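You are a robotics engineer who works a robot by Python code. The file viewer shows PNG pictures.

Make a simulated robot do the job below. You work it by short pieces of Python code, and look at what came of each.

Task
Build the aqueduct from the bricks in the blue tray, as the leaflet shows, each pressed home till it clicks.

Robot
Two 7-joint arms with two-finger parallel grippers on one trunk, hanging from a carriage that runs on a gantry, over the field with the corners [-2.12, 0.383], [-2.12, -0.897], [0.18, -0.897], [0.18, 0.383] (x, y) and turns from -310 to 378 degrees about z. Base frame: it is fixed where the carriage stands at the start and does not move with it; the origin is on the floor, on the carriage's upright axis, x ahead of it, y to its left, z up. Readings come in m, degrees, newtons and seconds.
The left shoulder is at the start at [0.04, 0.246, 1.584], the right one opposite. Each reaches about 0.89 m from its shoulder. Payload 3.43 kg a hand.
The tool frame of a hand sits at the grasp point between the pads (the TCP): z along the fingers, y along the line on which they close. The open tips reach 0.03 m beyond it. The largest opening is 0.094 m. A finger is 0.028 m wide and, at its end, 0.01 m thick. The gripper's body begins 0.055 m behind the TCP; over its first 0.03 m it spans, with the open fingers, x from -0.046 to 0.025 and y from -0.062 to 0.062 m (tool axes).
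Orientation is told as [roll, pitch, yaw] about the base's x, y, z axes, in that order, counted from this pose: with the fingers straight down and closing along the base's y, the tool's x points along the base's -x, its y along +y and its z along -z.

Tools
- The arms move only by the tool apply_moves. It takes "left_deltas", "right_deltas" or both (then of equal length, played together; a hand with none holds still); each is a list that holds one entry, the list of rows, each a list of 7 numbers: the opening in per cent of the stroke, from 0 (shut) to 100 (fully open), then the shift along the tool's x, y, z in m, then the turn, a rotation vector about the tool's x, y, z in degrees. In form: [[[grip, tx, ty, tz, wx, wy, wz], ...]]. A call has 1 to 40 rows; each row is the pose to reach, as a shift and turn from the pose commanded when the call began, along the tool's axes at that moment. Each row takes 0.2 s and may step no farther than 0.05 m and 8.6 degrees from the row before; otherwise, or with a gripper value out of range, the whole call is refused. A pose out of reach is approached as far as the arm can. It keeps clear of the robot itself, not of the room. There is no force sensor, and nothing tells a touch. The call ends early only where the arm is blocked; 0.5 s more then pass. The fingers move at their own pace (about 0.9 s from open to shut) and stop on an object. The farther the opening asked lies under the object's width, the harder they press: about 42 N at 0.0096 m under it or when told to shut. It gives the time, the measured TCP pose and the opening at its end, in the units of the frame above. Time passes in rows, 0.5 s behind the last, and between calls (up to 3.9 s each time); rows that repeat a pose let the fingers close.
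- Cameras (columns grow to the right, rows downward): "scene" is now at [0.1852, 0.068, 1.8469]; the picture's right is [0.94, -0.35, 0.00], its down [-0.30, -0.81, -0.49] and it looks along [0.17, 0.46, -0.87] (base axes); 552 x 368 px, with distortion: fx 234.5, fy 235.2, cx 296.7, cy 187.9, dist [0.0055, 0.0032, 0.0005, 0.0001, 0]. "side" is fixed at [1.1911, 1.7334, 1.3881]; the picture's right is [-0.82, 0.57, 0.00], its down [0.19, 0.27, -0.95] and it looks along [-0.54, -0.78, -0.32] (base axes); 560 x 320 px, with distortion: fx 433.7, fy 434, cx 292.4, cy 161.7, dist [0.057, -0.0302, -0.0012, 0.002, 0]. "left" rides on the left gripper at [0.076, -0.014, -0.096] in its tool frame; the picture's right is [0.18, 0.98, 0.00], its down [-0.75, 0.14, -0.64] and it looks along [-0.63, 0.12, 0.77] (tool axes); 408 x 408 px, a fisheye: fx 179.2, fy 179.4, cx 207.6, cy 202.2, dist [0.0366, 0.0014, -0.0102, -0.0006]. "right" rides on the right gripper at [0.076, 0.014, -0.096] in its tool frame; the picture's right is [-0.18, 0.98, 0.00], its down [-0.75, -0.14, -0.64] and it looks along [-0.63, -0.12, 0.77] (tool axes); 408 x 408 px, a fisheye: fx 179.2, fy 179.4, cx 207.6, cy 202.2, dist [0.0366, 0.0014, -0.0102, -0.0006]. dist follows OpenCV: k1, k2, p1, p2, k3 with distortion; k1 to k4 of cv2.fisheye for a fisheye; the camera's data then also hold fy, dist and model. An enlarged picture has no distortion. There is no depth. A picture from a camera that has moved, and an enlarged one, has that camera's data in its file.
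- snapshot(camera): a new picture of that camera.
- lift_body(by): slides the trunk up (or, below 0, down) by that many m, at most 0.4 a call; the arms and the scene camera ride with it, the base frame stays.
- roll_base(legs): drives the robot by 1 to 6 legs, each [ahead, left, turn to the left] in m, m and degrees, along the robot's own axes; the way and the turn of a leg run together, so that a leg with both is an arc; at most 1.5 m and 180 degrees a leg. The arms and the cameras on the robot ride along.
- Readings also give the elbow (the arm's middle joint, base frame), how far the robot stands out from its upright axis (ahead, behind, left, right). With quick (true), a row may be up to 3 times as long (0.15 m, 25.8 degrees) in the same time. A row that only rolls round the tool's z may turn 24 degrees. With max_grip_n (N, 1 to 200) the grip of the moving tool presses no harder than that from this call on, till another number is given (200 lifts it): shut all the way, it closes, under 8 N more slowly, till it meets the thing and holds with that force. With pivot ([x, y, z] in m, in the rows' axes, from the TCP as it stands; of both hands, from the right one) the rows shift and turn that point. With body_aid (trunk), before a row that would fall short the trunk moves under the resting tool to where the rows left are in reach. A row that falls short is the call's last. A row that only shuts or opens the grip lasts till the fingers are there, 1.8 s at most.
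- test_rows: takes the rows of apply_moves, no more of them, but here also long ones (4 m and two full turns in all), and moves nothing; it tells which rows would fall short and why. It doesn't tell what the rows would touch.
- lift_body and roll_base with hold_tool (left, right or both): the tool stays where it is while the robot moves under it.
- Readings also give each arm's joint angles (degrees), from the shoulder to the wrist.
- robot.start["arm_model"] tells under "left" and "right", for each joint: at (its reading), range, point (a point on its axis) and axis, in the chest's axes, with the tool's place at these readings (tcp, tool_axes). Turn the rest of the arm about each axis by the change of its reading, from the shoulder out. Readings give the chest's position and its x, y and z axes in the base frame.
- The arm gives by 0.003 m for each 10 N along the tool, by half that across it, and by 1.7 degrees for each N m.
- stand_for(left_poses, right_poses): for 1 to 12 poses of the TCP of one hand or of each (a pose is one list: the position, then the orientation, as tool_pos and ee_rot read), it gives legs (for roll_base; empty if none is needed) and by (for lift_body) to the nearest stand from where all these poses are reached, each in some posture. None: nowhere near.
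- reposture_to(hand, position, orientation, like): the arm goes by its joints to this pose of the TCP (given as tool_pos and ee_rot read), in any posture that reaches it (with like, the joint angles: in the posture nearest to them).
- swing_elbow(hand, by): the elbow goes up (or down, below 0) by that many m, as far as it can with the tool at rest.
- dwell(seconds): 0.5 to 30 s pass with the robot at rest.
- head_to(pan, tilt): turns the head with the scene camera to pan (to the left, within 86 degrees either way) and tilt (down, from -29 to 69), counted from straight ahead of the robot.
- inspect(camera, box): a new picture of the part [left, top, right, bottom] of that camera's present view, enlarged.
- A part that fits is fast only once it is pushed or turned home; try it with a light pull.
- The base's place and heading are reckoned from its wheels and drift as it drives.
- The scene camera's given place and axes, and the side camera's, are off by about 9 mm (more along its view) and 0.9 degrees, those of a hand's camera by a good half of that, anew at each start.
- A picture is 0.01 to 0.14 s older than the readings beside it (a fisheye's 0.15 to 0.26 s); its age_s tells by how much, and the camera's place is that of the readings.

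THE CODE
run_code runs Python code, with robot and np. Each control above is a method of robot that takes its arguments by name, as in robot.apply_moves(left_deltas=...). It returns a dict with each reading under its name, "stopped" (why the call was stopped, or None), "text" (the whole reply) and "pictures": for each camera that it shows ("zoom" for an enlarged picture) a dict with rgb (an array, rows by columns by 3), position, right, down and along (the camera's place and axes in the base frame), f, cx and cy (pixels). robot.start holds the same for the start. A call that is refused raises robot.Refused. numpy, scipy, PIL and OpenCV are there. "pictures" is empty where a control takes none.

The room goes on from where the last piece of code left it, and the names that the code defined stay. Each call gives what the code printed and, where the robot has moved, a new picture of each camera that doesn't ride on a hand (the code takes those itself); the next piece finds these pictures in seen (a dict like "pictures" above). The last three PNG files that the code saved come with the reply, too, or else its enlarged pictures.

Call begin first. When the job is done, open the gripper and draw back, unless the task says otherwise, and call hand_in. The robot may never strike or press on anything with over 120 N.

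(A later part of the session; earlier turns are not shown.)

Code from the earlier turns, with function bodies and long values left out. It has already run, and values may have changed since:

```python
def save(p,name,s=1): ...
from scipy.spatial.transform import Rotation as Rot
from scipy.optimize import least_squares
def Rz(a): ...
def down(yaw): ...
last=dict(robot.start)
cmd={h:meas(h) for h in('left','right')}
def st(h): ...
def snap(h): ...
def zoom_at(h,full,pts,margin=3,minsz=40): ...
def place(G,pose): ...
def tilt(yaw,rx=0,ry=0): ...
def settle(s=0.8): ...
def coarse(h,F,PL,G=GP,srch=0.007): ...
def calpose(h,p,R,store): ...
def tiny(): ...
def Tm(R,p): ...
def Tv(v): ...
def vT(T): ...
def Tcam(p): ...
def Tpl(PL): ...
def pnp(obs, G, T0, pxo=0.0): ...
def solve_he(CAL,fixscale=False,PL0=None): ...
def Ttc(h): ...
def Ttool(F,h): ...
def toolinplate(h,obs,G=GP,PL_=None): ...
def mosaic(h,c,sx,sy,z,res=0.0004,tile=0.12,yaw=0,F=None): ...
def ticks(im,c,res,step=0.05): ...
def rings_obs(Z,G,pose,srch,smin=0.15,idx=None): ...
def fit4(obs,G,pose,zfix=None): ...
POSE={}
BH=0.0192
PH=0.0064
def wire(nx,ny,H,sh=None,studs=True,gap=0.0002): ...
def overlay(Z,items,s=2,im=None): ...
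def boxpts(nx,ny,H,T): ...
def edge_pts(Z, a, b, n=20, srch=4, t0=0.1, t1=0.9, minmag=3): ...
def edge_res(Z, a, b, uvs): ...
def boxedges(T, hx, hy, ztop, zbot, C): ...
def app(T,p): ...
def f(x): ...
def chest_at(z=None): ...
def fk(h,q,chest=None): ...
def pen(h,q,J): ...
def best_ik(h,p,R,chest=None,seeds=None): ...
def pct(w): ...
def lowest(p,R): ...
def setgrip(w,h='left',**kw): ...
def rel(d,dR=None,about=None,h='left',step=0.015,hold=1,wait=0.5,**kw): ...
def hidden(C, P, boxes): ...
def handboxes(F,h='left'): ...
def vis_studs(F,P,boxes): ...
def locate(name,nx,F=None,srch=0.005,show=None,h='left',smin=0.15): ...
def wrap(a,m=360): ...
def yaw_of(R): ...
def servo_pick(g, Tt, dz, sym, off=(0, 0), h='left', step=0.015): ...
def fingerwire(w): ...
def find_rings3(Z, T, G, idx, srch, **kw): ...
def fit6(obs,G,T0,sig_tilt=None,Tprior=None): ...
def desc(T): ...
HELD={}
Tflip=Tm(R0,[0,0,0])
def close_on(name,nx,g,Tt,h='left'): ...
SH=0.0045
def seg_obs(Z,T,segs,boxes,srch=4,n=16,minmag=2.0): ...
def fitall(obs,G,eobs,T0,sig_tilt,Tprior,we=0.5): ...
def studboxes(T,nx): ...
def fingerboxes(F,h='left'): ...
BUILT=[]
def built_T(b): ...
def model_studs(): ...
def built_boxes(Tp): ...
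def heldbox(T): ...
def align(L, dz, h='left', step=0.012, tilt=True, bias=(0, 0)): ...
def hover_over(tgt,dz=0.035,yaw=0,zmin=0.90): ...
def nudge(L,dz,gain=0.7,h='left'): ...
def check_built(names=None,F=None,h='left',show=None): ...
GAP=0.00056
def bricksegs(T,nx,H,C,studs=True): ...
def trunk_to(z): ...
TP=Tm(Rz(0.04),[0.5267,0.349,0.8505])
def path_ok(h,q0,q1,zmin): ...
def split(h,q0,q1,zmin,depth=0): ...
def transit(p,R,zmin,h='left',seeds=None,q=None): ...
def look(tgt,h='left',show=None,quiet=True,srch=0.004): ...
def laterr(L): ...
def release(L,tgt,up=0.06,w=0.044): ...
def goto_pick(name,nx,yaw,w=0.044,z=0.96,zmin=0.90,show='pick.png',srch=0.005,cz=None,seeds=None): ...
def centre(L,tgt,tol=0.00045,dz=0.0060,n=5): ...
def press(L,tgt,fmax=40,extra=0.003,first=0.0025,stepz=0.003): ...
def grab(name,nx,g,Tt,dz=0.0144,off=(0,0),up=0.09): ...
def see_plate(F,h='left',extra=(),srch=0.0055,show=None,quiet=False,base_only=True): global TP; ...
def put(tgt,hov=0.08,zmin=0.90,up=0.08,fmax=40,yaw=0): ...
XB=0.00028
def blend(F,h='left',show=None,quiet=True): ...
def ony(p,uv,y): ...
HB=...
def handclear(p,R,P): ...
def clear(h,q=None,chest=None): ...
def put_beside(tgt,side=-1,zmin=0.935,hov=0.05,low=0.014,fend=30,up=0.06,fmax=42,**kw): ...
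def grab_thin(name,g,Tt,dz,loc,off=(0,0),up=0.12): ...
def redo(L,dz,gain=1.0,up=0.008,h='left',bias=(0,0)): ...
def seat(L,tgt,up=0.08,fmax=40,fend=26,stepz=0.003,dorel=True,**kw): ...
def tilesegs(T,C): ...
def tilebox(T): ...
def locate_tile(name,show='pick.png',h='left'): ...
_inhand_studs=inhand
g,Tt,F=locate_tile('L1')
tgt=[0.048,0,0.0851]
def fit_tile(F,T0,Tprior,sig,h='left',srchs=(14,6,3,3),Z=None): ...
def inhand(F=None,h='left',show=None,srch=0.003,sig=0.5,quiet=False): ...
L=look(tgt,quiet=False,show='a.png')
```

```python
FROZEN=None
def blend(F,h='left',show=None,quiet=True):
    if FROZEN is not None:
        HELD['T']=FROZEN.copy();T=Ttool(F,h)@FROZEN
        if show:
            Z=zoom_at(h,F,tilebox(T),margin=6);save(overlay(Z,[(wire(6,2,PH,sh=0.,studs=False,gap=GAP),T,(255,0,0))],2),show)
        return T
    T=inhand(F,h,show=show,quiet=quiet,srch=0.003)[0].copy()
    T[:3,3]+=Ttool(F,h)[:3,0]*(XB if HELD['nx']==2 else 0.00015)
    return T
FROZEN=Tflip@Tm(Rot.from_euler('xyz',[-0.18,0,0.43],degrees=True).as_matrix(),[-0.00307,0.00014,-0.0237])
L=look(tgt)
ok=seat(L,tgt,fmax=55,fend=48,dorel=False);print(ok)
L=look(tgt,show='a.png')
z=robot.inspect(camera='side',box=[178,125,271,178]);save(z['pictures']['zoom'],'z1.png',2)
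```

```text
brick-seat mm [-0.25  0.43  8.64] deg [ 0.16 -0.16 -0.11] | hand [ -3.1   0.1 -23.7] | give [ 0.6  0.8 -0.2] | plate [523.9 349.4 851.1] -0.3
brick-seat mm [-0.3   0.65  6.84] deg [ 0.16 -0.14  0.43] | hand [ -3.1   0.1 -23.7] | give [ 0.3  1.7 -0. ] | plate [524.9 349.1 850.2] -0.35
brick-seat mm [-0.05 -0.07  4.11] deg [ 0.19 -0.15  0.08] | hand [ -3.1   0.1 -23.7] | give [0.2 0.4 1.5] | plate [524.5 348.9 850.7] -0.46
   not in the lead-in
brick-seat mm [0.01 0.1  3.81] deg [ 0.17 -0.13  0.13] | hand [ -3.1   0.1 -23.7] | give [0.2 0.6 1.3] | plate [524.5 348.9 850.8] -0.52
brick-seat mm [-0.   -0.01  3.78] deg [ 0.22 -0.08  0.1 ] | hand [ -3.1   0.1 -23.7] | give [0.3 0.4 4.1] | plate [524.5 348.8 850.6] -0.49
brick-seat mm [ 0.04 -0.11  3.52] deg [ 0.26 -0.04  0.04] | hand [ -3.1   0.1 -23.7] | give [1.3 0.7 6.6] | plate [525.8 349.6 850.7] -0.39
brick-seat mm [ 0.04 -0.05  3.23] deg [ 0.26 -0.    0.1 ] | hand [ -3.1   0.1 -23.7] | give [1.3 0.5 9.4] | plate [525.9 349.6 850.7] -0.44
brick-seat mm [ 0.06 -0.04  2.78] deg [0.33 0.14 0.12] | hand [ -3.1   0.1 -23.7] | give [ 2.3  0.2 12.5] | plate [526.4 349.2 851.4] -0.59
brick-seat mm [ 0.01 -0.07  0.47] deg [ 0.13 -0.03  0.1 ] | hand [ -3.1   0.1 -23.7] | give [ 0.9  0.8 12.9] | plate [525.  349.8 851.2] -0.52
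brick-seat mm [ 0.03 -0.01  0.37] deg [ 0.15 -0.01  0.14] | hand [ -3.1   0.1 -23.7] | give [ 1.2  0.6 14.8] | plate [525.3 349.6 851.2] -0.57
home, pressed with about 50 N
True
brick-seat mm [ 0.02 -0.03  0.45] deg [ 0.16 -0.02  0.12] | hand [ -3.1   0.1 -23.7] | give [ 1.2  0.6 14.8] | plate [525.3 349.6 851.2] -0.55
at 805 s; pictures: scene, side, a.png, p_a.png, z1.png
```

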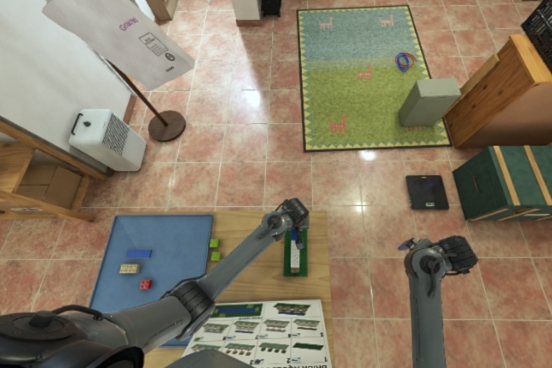

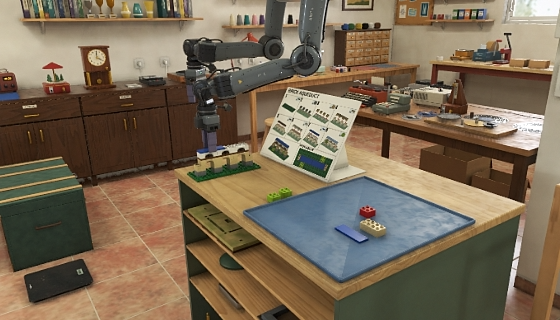

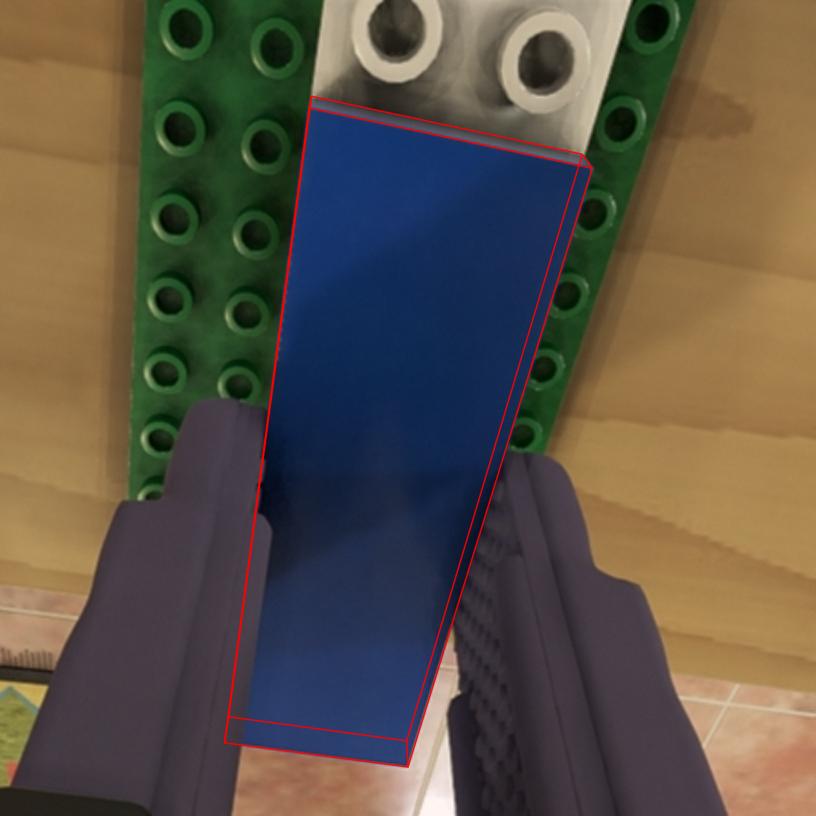

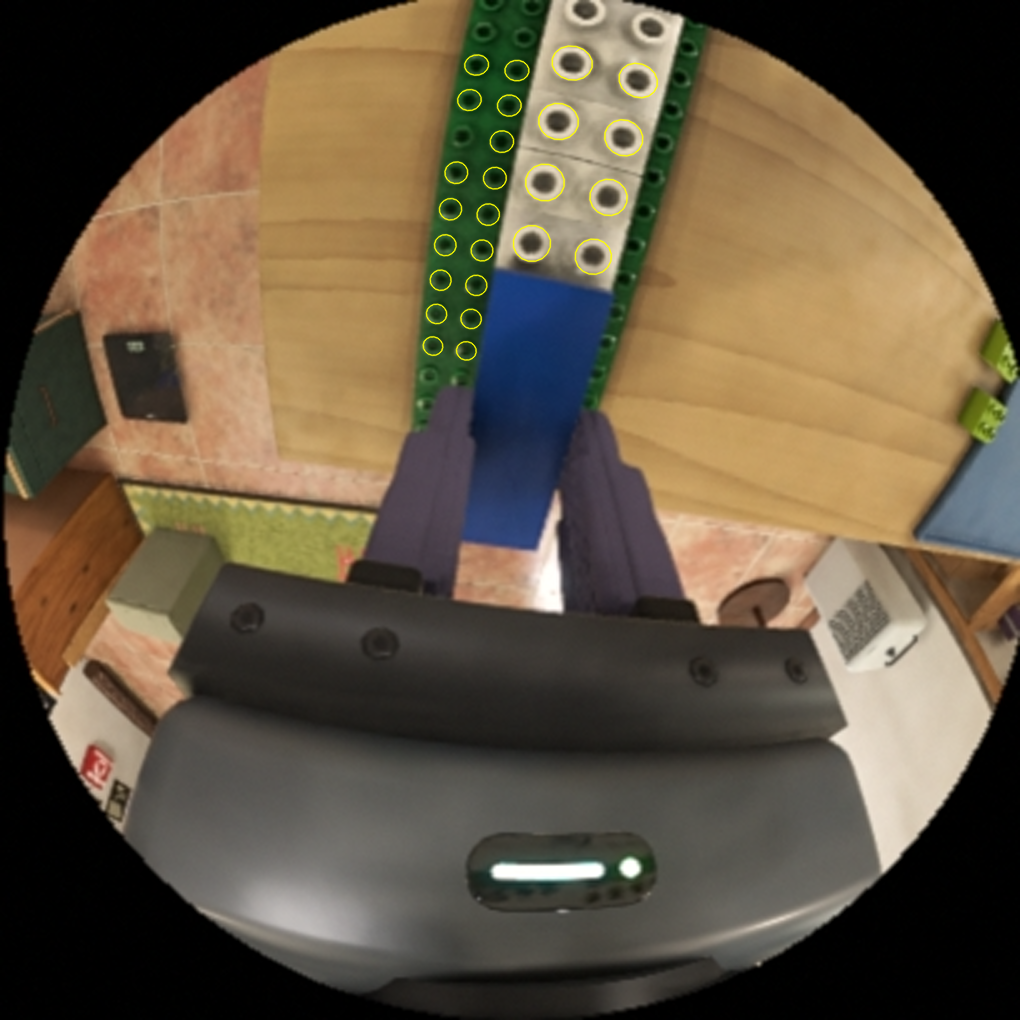

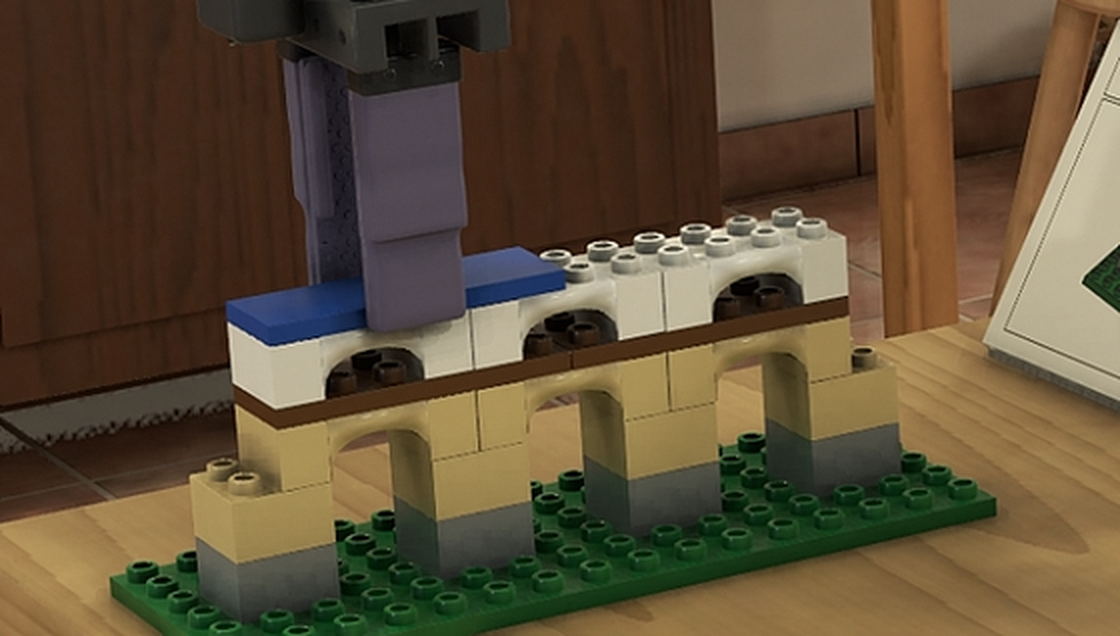

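```python
def built_boxes(Tp):
    B=[]
    for b in BUILT:
        s=0 if b['name'][0]=='L' else SH
        B.append((Tp@built_T(b),[-b['nx']*0.008,-0.016,-s-b['H']],[b['nx']*0.008,0.016,-s]))
        if s: B.append((Tp@built_T(b),[-b['nx']*0.008+.003,-0.013,-SH],[b['nx']*0.008-.003,0.013,-0.0003]))
    return B
L['give'][2]=L['E'][2,3]-(cmd['left'][0][2]-Z0)
release(L,tgt,up=0.055);FROZEN=None
setgrip(0.040)
transit([0.488,0.9954,1.01],down(90),0.955);trunk_to(1.53)
g,Tt,F=locate_tile('L2');save(F,'l.png',2)
```

```text
plate mm [526.01 344.9  849.9 ] deg [ 0.06  0.19 -2.16] n 35 / 37 rms 0.049
transit [0.488 0.995 1.01 ] q [  0   9  86  77  -4 -86  29] want [  1   9  85  77   0 -86  25] lowest 0.969 leaflet 0.152
L2 [ 0.4885  0.9941  0.8515 89.5745] {('top', 0): 0.01, ('top', 1): -0.04, ('neartop', 2): 0.01, ('top', 3): -0.26} 0.21 in tool [ -0.41   0.03 101.46]
at 817 s; pictures: scene, side, pick.png, l.png
```

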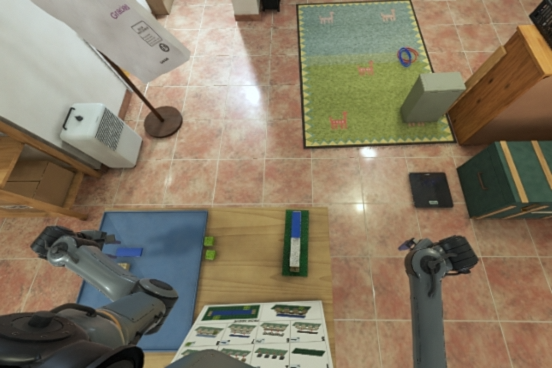

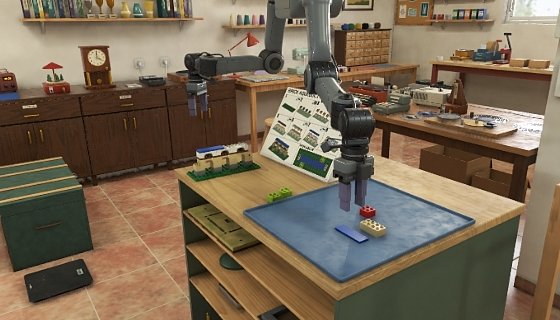

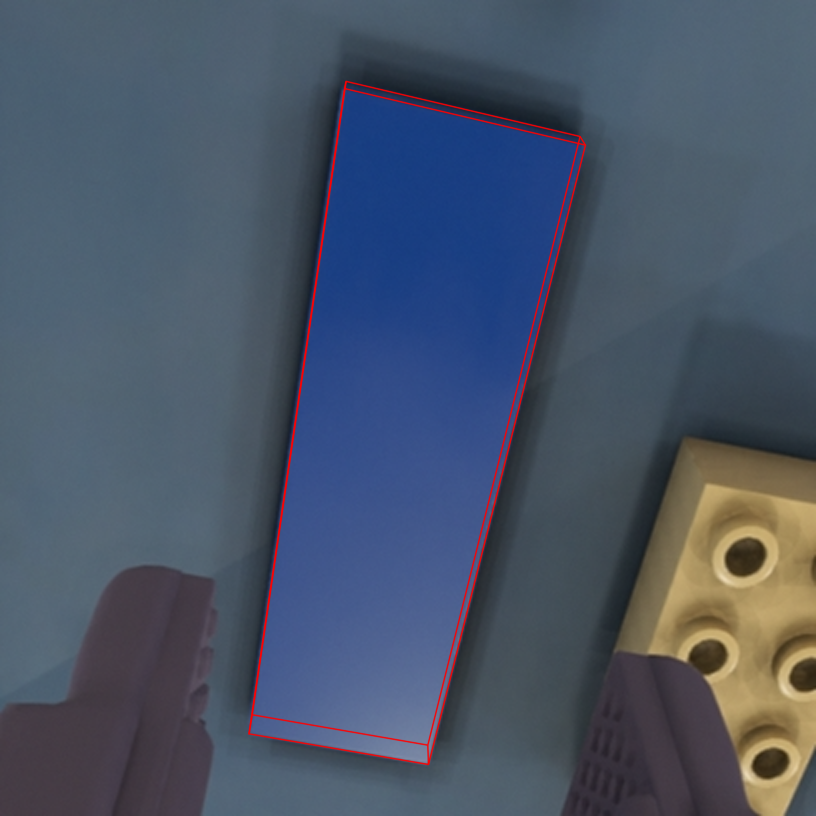

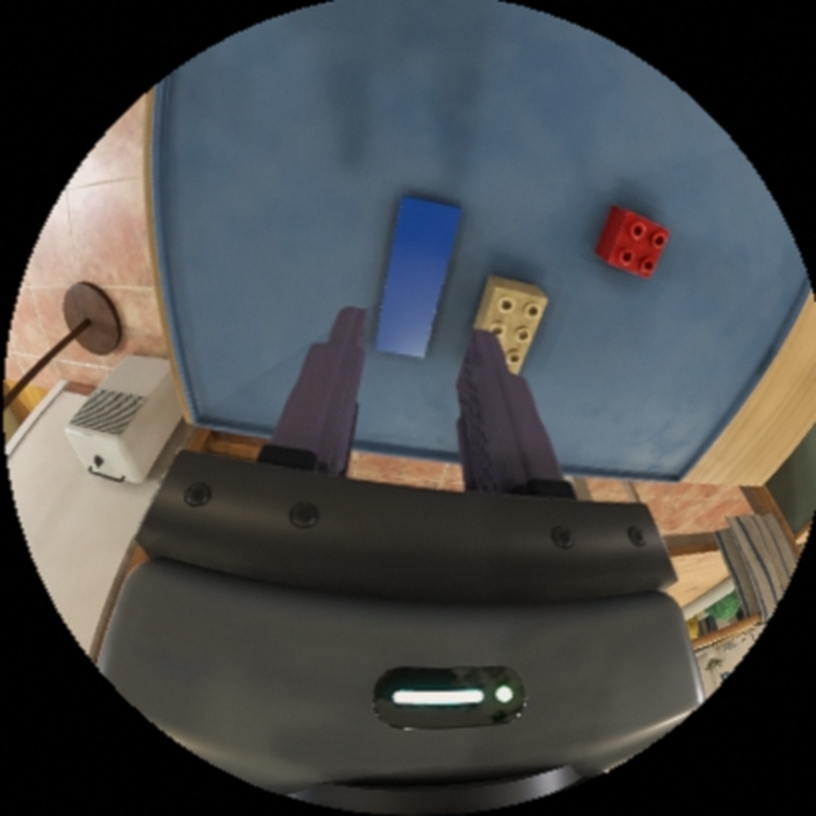

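```python
grab_thin('L2',g,Tt,0.0244,lambda:locate_tile('L2'),up=0.10)
Ts=[]
for i in range(3):
    T,F=inhand(show='held.png');Ts.append(HELD['T'].copy())
```

```text
L2 [ 0.4869  0.9955  0.8515 89.7638] {('top', 0): 0.01, ('top', 1): -0.15, ('neartop', 2): 0.0, ('top', 3): -0.05} 0.32 in tool [-0.76 -0.34 39.93]
L2 [ 0.4894  0.9955  0.8495 89.615 ] {('top', 0): 0.0, ('top', 1): -0.04, ('neartop', 2): 0.01, ('top', 3): -0.03} 0.39 in tool [ 0.64  0.82 28.13]
L2 [ 0.4884  0.9945  0.8503 89.5669] {('top', 0): 0.01, ('top', 1): -0.05, ('neartop', 2): 0.0, ('top', 3): -0.04} 0.38 in tool [ 0.35 -0.41 24.29]
before  mm [ -0.35  -0.41 -24.29] deg [ 0.01  0.04 -0.19] w 0.0305
in hand mm [ -0.48   0.09 -24.31] deg [0.   0.05 0.2 ] {('top', 0): 0.01, ('top', 1): -0.16, ('bot', 2): 0.0, ('top', 3): -0.01} 0.28 w 0.0305
in hand mm [ -0.48   0.11 -24.31] deg [0.   0.05 0.2 ] {('top', 0): 0.01, ('top', 1): -0.16, ('bot', 2): 0.0, ('top', 3): -0.01} 0.29 w 0.0305
in hand mm [ -0.48   0.11 -24.31] deg [0.   0.05 0.2 ] {('top', 0): 0.01, ('top', 1): -0.16, ('bot', 2): 0.0, ('top', 3): -0.01} 0.28 w 0.0305
in hand mm [ -0.48   0.11 -24.31] deg [0.   0.05 0.2 ] {('top', 0): 0.01, ('top', 1): -0.16, ('bot', 2): 0.0, ('top', 3): -0.01} 0.29 w 0.0305
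at 827 s; pictures: scene, side, pick.png, held.png
```

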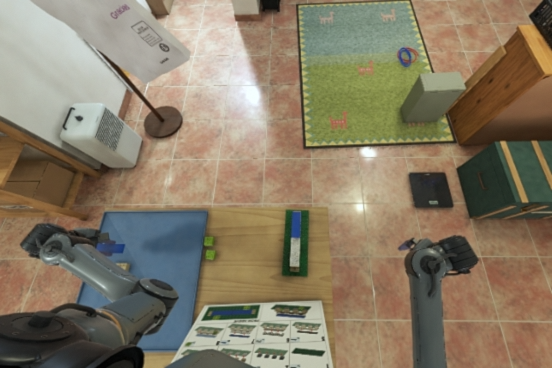

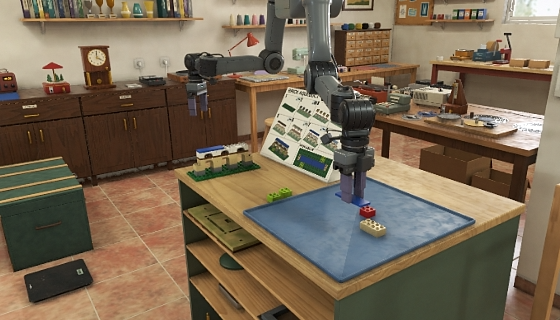

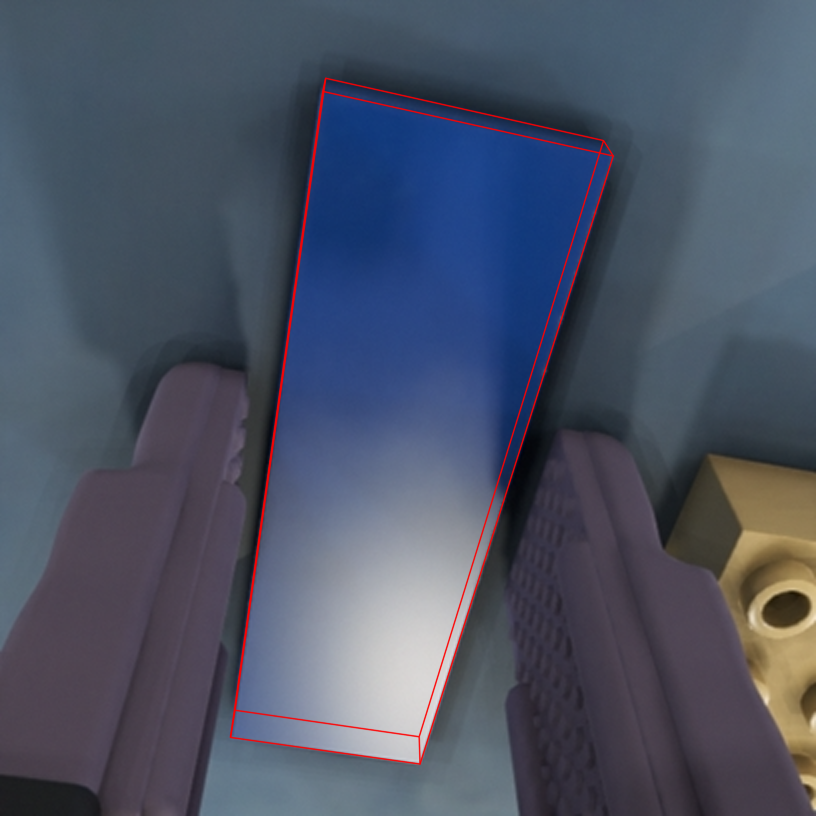

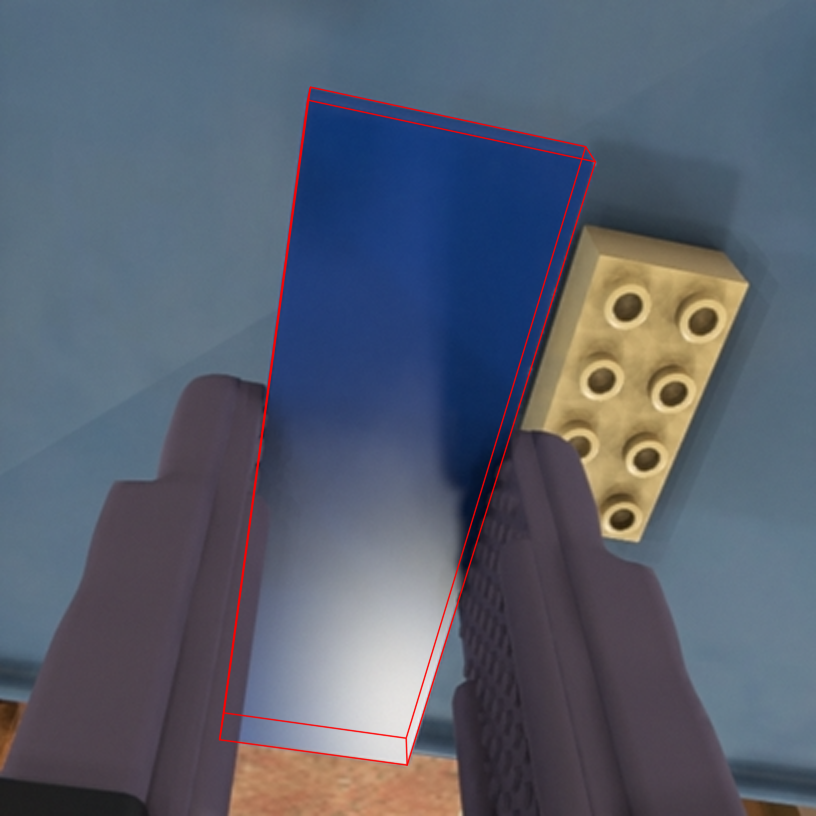

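```python
FROZEN=Tflip@Tm(Rot.from_euler('xyz',[0,0.03,0.22],degrees=True).as_matrix(),[-0.00043,0.00016,-0.0245]);HELD['T']=FROZEN.copy()
tgt=[-0.048,0,0.0851]
trunk_to(1.59);hover_over(np.array(tgt)+[-0.002,0,0],0.055,zmin=0.96)
L=look(tgt,show='a.png',quiet=False)
z=robot.inspect(camera='side',box=[178,130,271,183]);save(z['pictures']['zoom'],'z1.png',2)
```

```text
transit [0.477 0.346 1.015] q [-12   8 -33 101   3 -87  49] want [-12   8 -33 101   0 -87  52] lowest 0.976 leaflet 0.129
plate mm [524.91 345.62 850.43] deg [-0.04  0.34 -2.11] n 18 / 18 rms 0.039
brick-seat mm [-2.35 -2.2  54.59] deg [-0.21 -0.07  0.15] | hand [ -0.4   0.2 -24.5] | give [-0.5 -0.6 -0.1] | plate [524.9 345.6 850.4] -2.11
at 834 s; pictures: scene, side, a.png, p_a.png, z1.png
```

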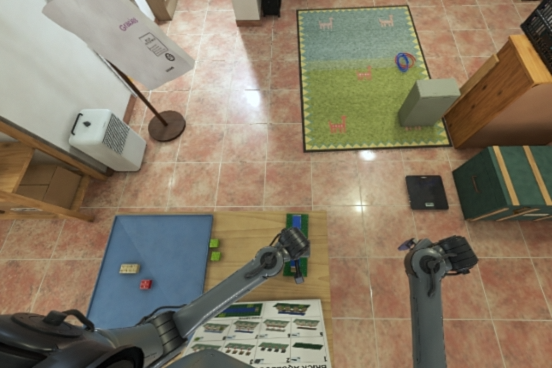

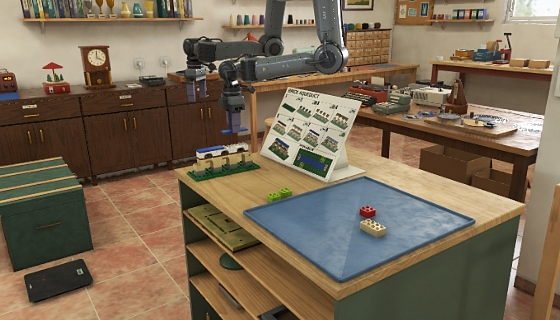

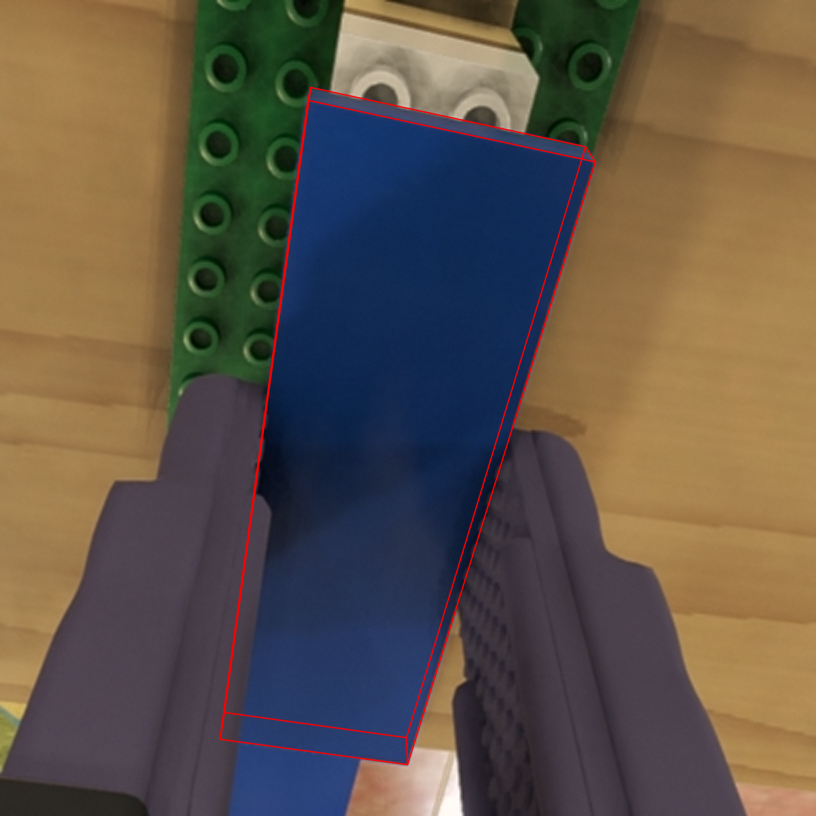

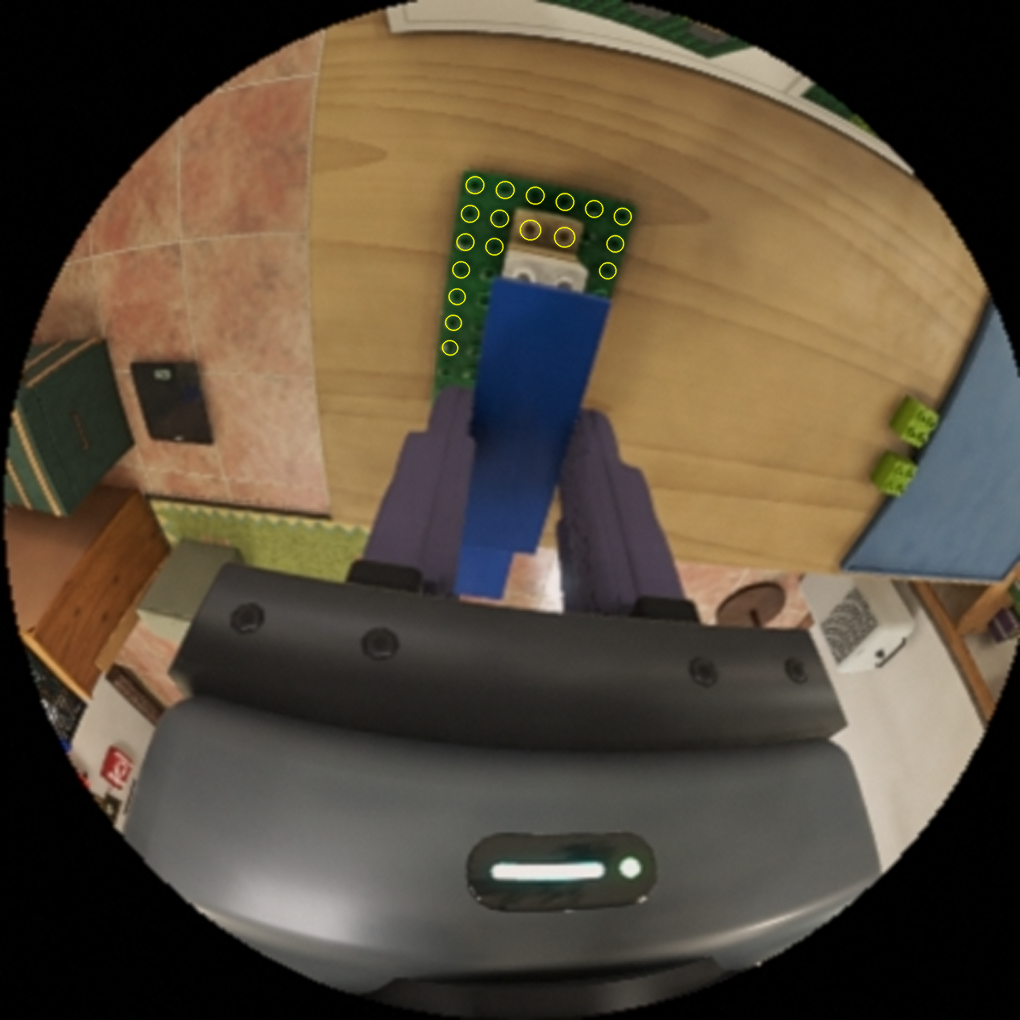

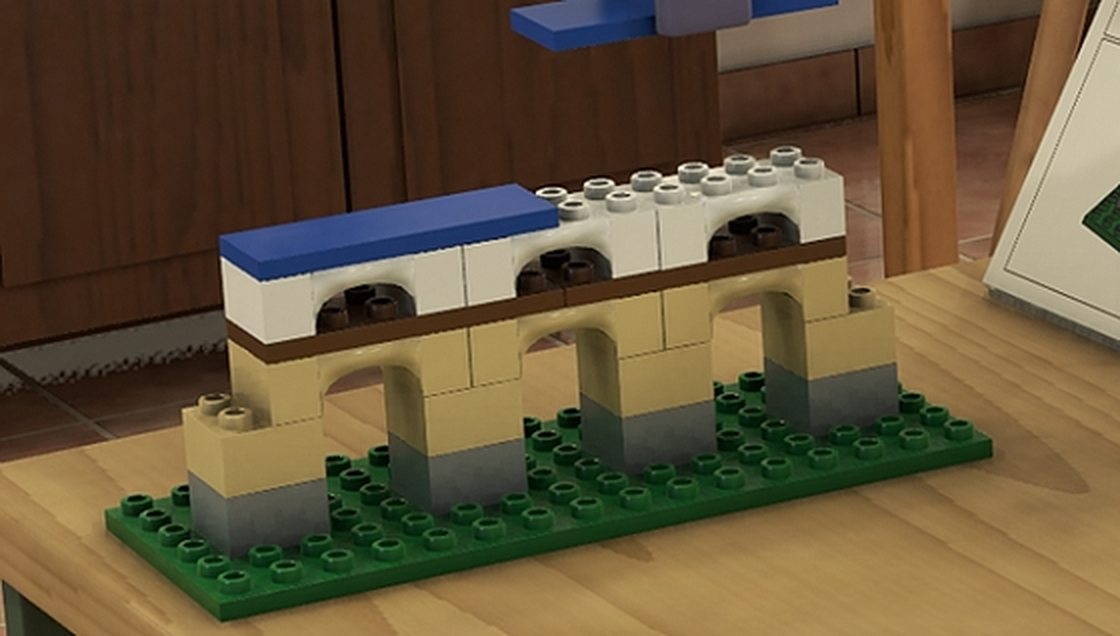

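```python
SIDE=-1
align(L,0.016,tilt=True,bias=(-0.0007,0));L=look(tgt)
ok=seat(L,tgt,fmax=55,fend=50,dorel=False);print(ok);SIDE=0
L=look(tgt,show='a.png')
z=robot.inspect(camera='side',box=[178,125,271,178]);save(z['pictures']['zoom'],'z1.png',2)
```

```text
brick-seat mm [-0.33 -0.41 15.37] deg [ 0.32 -0.04 -0.33] | hand [ -0.4   0.2 -24.5] | give [ 0.2 -1.  -1.5] | plate [525.3 345.7 849.5] -2.15
brick-seat mm [0.07 0.45 8.2 ] deg [ 0.29 -0.03 -0.33] | hand [ -0.4   0.2 -24.5] | give [ 0.1 -0.   0. ] | plate [526.  345.7 851.7] -2.2
brick-seat mm [ 0.08 -0.18  3.71] deg [ 0.19 -0.07 -0.1 ] | hand [ -0.4   0.2 -24.5] | give [ 0.1 -0.7  1.1] | plate [525.1 345.6 850.8] -1.94
brick-seat mm [ 0.06 -0.17  3.5 ] deg [ 0.22 -0.03 -0.11] | hand [ -0.4   0.2 -24.5] | give [ 0.1 -0.8  3.9] | plate [525.1 345.5 850.8] -1.93
brick-seat mm [ 0.07 -0.19  3.34] deg [ 0.2  -0.02 -0.11] | hand [ -0.4   0.2 -24.5] | give [ 0.1 -0.8  6.8] | plate [525.1 345.6 850.8] -1.93
brick-seat mm [ 0.05 -0.24  3.01] deg [ 0.37  0.06 -0.1 ] | hand [ -0.4   0.2 -24.5] | give [-0.1 -0.5  9.8] | plate [525.9 347.2 851.2] -1.89
brick-seat mm [ 0.06 -0.19  0.29] deg [ 0.22  0.11 -0.1 ] | hand [ -0.4   0.2 -24.5] | give [-0.1 -1.3  9.4] | plate [525.4 346.1 850.3] -1.98
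brick-seat mm [ 0.03 -0.21  0.18] deg [ 0.23  0.15 -0.1 ] | hand [ -0.4   0.2 -24.5] | give [ 0.  -1.4 14.3] | plate [525.4 346.  850.3] -1.98
home, pressed with about 50 N
True
brick-seat mm [ 0.03 -0.21  0.17] deg [ 0.23  0.15 -0.1 ] | hand [ -0.4   0.2 -24.5] | give [ 0.  -1.4 14.3] | plate [525.4 346.  850.3] -1.97
at 847 s; pictures: scene, side, a.png, p_a.png, z1.png
```

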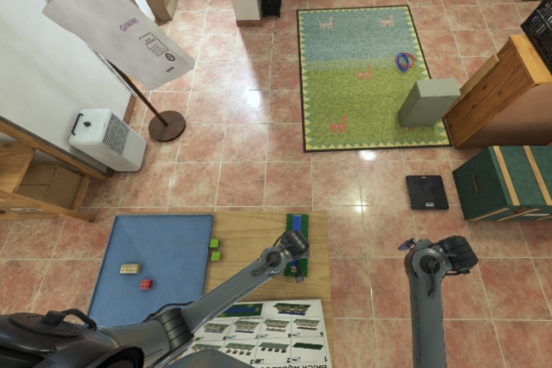

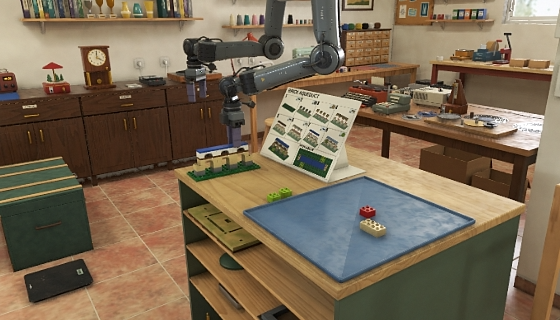

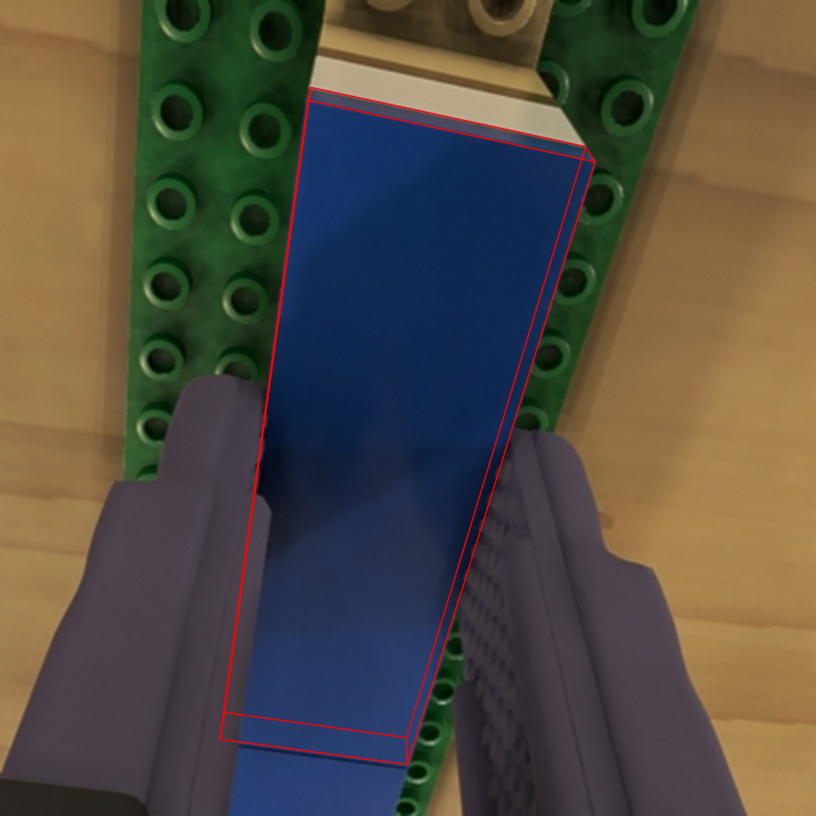

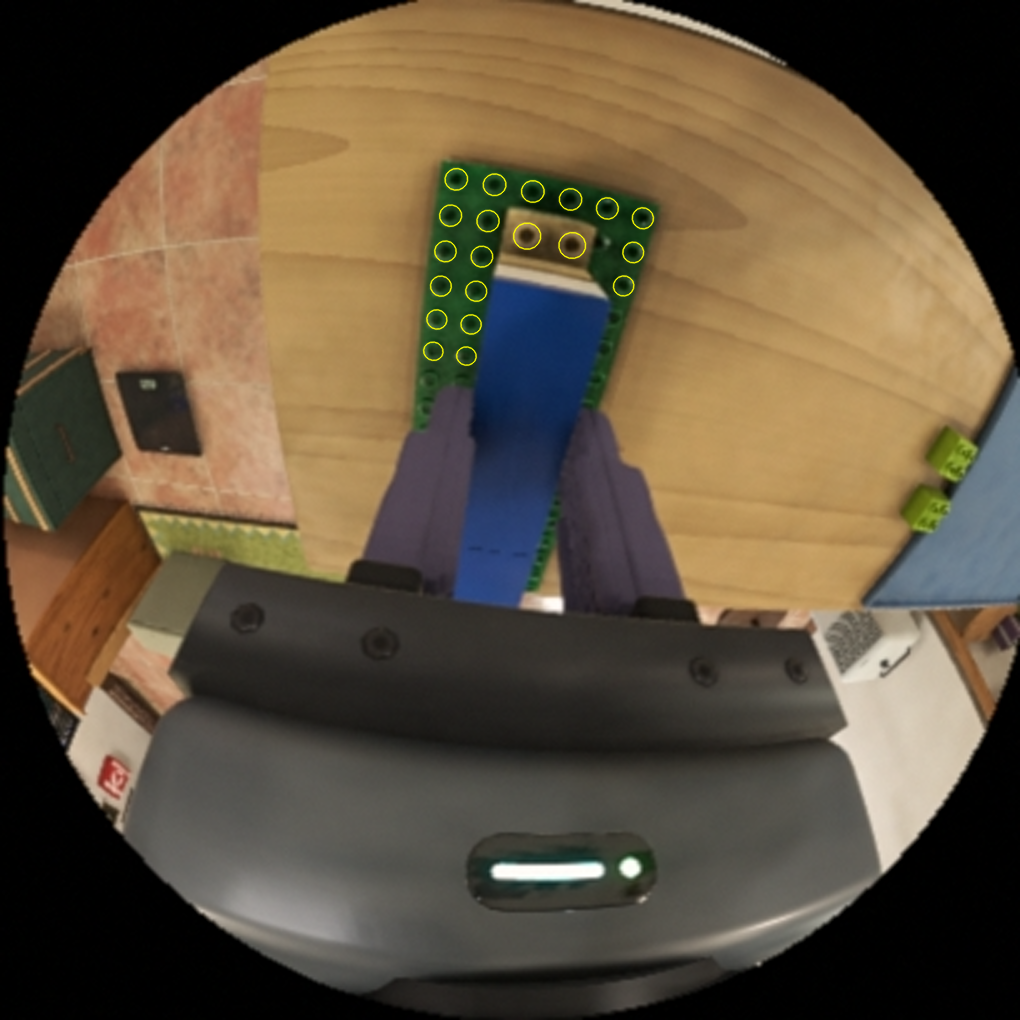

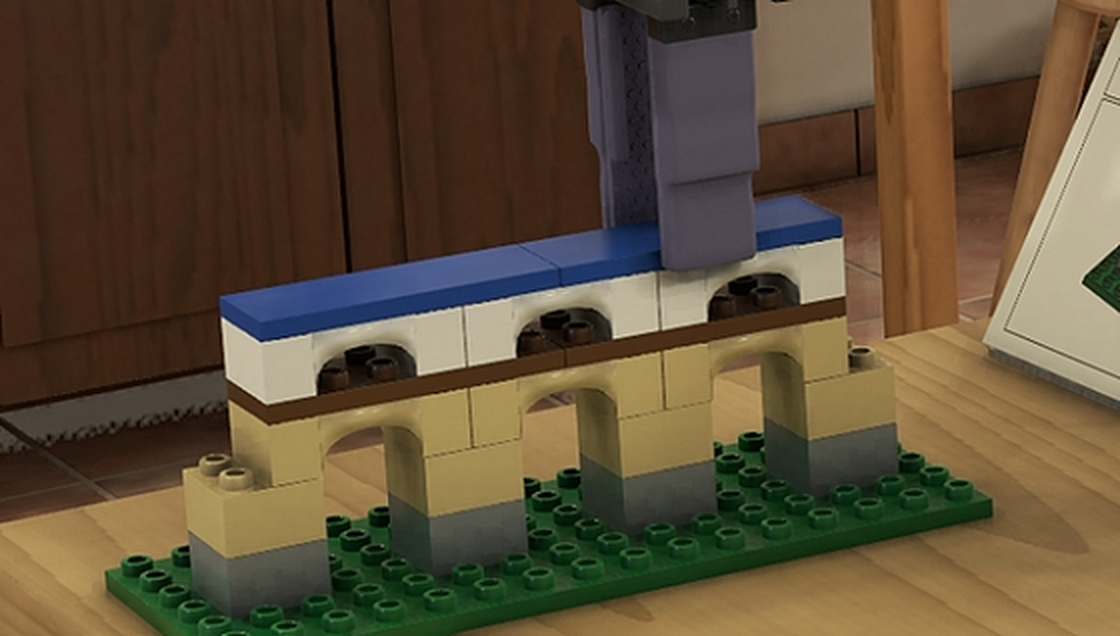

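```python
L['give'][2]=L['E'][2,3]-(cmd['left'][0][2]-Z0)+0.0005
release(L,tgt,up=0.06);FROZEN=None
LEAN=-10
def lean(yaw): return down(yaw)@Rot.from_euler('y',LEAN,degrees=True).as_matrix()
def grip_pose(c,yaw,up=0.0):
    R=lean(yaw);tip=np.array(c[:3])+[0,0,-0.0135+up]+down(yaw)[:,0]*0.0015
    return tip-0.03*R[:,2],R
_x,_y,_z=np.meshgrid(np.arange(-0.096,0.0961,0.004),[-0.016,-0.008,0,0.008,0.016],np.arange(0,0.0852,0.00425))
WALL=np.c_[_x.ravel(),_y.ravel(),_z.ravel()]
HB['fing']=([-0.0145,-0.032,0.0],[0.0145,0.032,0.03]);HB['fing2']=([-0.017,-0.04,-0.055],[0.017,0.04,0.0])
py=np.degrees(np.arctan2(TP[1,0],TP[0,0]))
for t,yaw in(([-0.064,-0.032,0.0192],90),([0.064,0.032,0.0192],-90)):
    for up in(0,0.11):
        p,R=grip_pose(app(TP,np.array(t)),yaw+py,up)
        q,c=best_ik('left',p,R);print(t,up,np.round(q).astype(int),round(c,1),handclear(p,R,app(TP,WALL)),min(clear('left',q).values()))
for k,yaw in(('E1',86),('E2',-89.5)):
    for up in(0,0.1):
        p,R=grip_pose(POSE[k],yaw,up);q,c=best_ik('left',p,R);print(k,up,np.round(q).astype(int),round(c,1),min(clear('left',q).values()))
```

```text
plate mm [526.04 346.45 850.92] deg [-0.    0.07 -1.8 ] n 34 / 35 rms 0.057
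[-0.064, -0.032, 0.0192] 0 [  2  -1 -46  63  14 -74 142] 0.9 {'body': 0.01, 'neck': 0.06, 'cam': 0.073, 'fing': 0.003, 'fing2': 0.006} 0.108
[-0.064, -0.032, 0.0192] 0.11 [  1   6 -54  88  29 -93 133] 0.2 {'body': 0.118, 'neck': 0.168, 'cam': 0.154, 'fing': 0.033, 'fing2': 0.063} 0.155
[0.064, 0.032, 0.0192] 0 [  2   4 -12  64 -24 -58 -39] 0.1 {'body': 0.01, 'neck': 0.06, 'cam': 0.073, 'fing': 0.003, 'fing2': 0.006} 0.177
[0.064, 0.032, 0.0192] 0.11 [ -3   3  -4  87 -51 -75 -17] 0.5 {'body': 0.118, 'neck': 0.168, 'cam': 0.154, 'fing': 0.033, 'fing2': 0.063} 0.159
E1 0 [-29   5   9  86   2 -60  99] 0.0 0.099
E1 0.1 [-37   4  13 108  -3 -74 101] 0.0 0.119
E2 0 [-15   4  39  72 -44 -57 -68] 0.4 0.123
E2 0.1 [-24  62 -22  97 -41 -20  13] 0.6 0.221
at 852 s; pictures: scene, side, 2284_zoom.png, 2285_zoom.png
```

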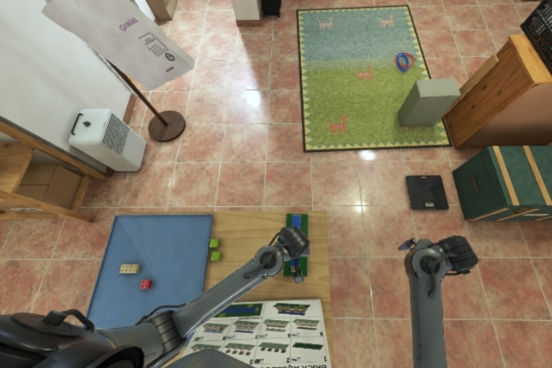

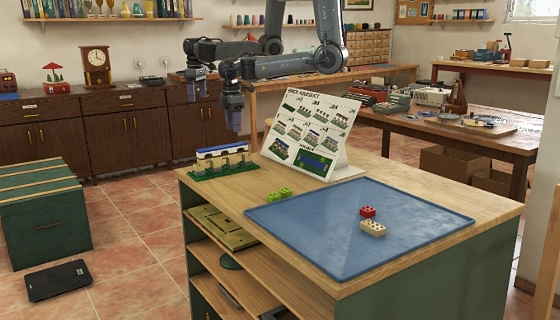

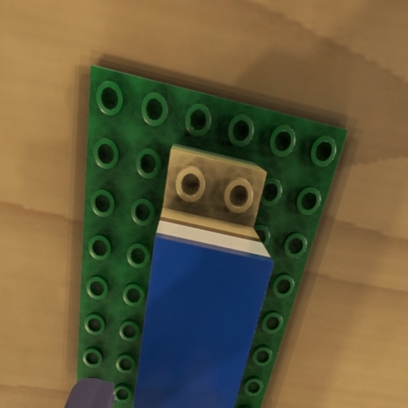

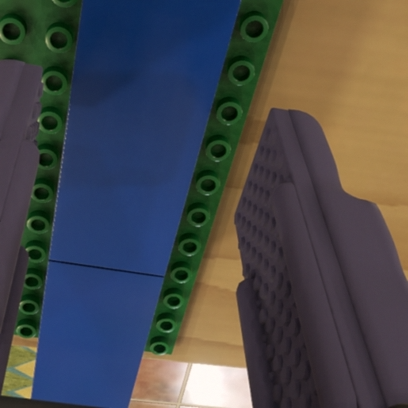

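```python
def servo_lean(g,Tt,up,step=0.01):
    y=np.degrees(np.arctan2(-Tt[0,1],Tt[1,1]));y+=wrap(g[3]-y,90)
    pd,Rd=grip_pose(g,y,up);d=pd-Tt[:3,3];dR=Rd@Tt[:3,:3].T
    if np.hypot(*d[:2])>0.002 and d[2]<-0.005: rel([d[0],d[1],0],dR,wait=0,hold=1);rel([0,0,d[2]],step=step)
    else: rel(d,dR,step=step)
def pick_lean(name,yaw,seeds=None):
    setgrip(0.040)
    p,R=grip_pose(POSE[name],yaw,0.125);transit(p,R,0.95,seeds=seeds)
    g,Tt,F=locate(name,2)
    servo_lean(g,Tt,0.05,0.02);g,Tt,F=locate(name,2)
    servo_lean(g,Tt,0.022);g,Tt,F=locate(name,2,show='pick.png');save(F,'l.png',2)
    return g,Tt
def close_lean(name,g,Tt):
    servo_lean(g,Tt,0.0,0.007);g,Tt,F=locate(name,2)
    y=np.degrees(np.arctan2(-Tt[0,1],Tt[1,1]));g=np.array(g);g[3]=y+wrap(g[3]-y,90)
    T=np.linalg.inv(Tt)@Tpl(g);HELD.update(name=name,nx=2,H=BH,T=T,T0=T.copy())
    setgrip(0.034);setgrip(0.0);settle(0.5);print('before ',desc(Tflip@HELD['T']),'w',last['left_width'])
    if not 0.028<last['left_width']<0.033: raise RuntimeError('grip width')
    rel([0,0,0.012],step=0.004,wait=0,hold=0);rel([0,0,0.12],step=0.025)
    inhand(show='held.png');st('left')
g,Tt=pick_lean('E1',86)
```

```text
transit [0.476 0.668 1.004] q [-38   3  14 113  -7 -77 104] want [-38   4  15 113  -9 -77 106] lowest 0.961 leaflet 0.115
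E1 pose [ 0.4749  0.6752  0.8652 -3.9803] n 4 rms 0.002 in tool mm [ 17.45   0.25 139.17]
E1 pose [ 0.4762  0.6734  0.8642 -4.0437] n 4 rms 0.006 in tool mm [ 4.27 -1.58 65.51]
E1 pose [ 0.4748  0.6744  0.8652 -3.8557] n 4 rms 0.025 in tool mm [ 0.49  0.07 39.26]
at 859 s; pictures: scene, side, pick.png, l.png
```

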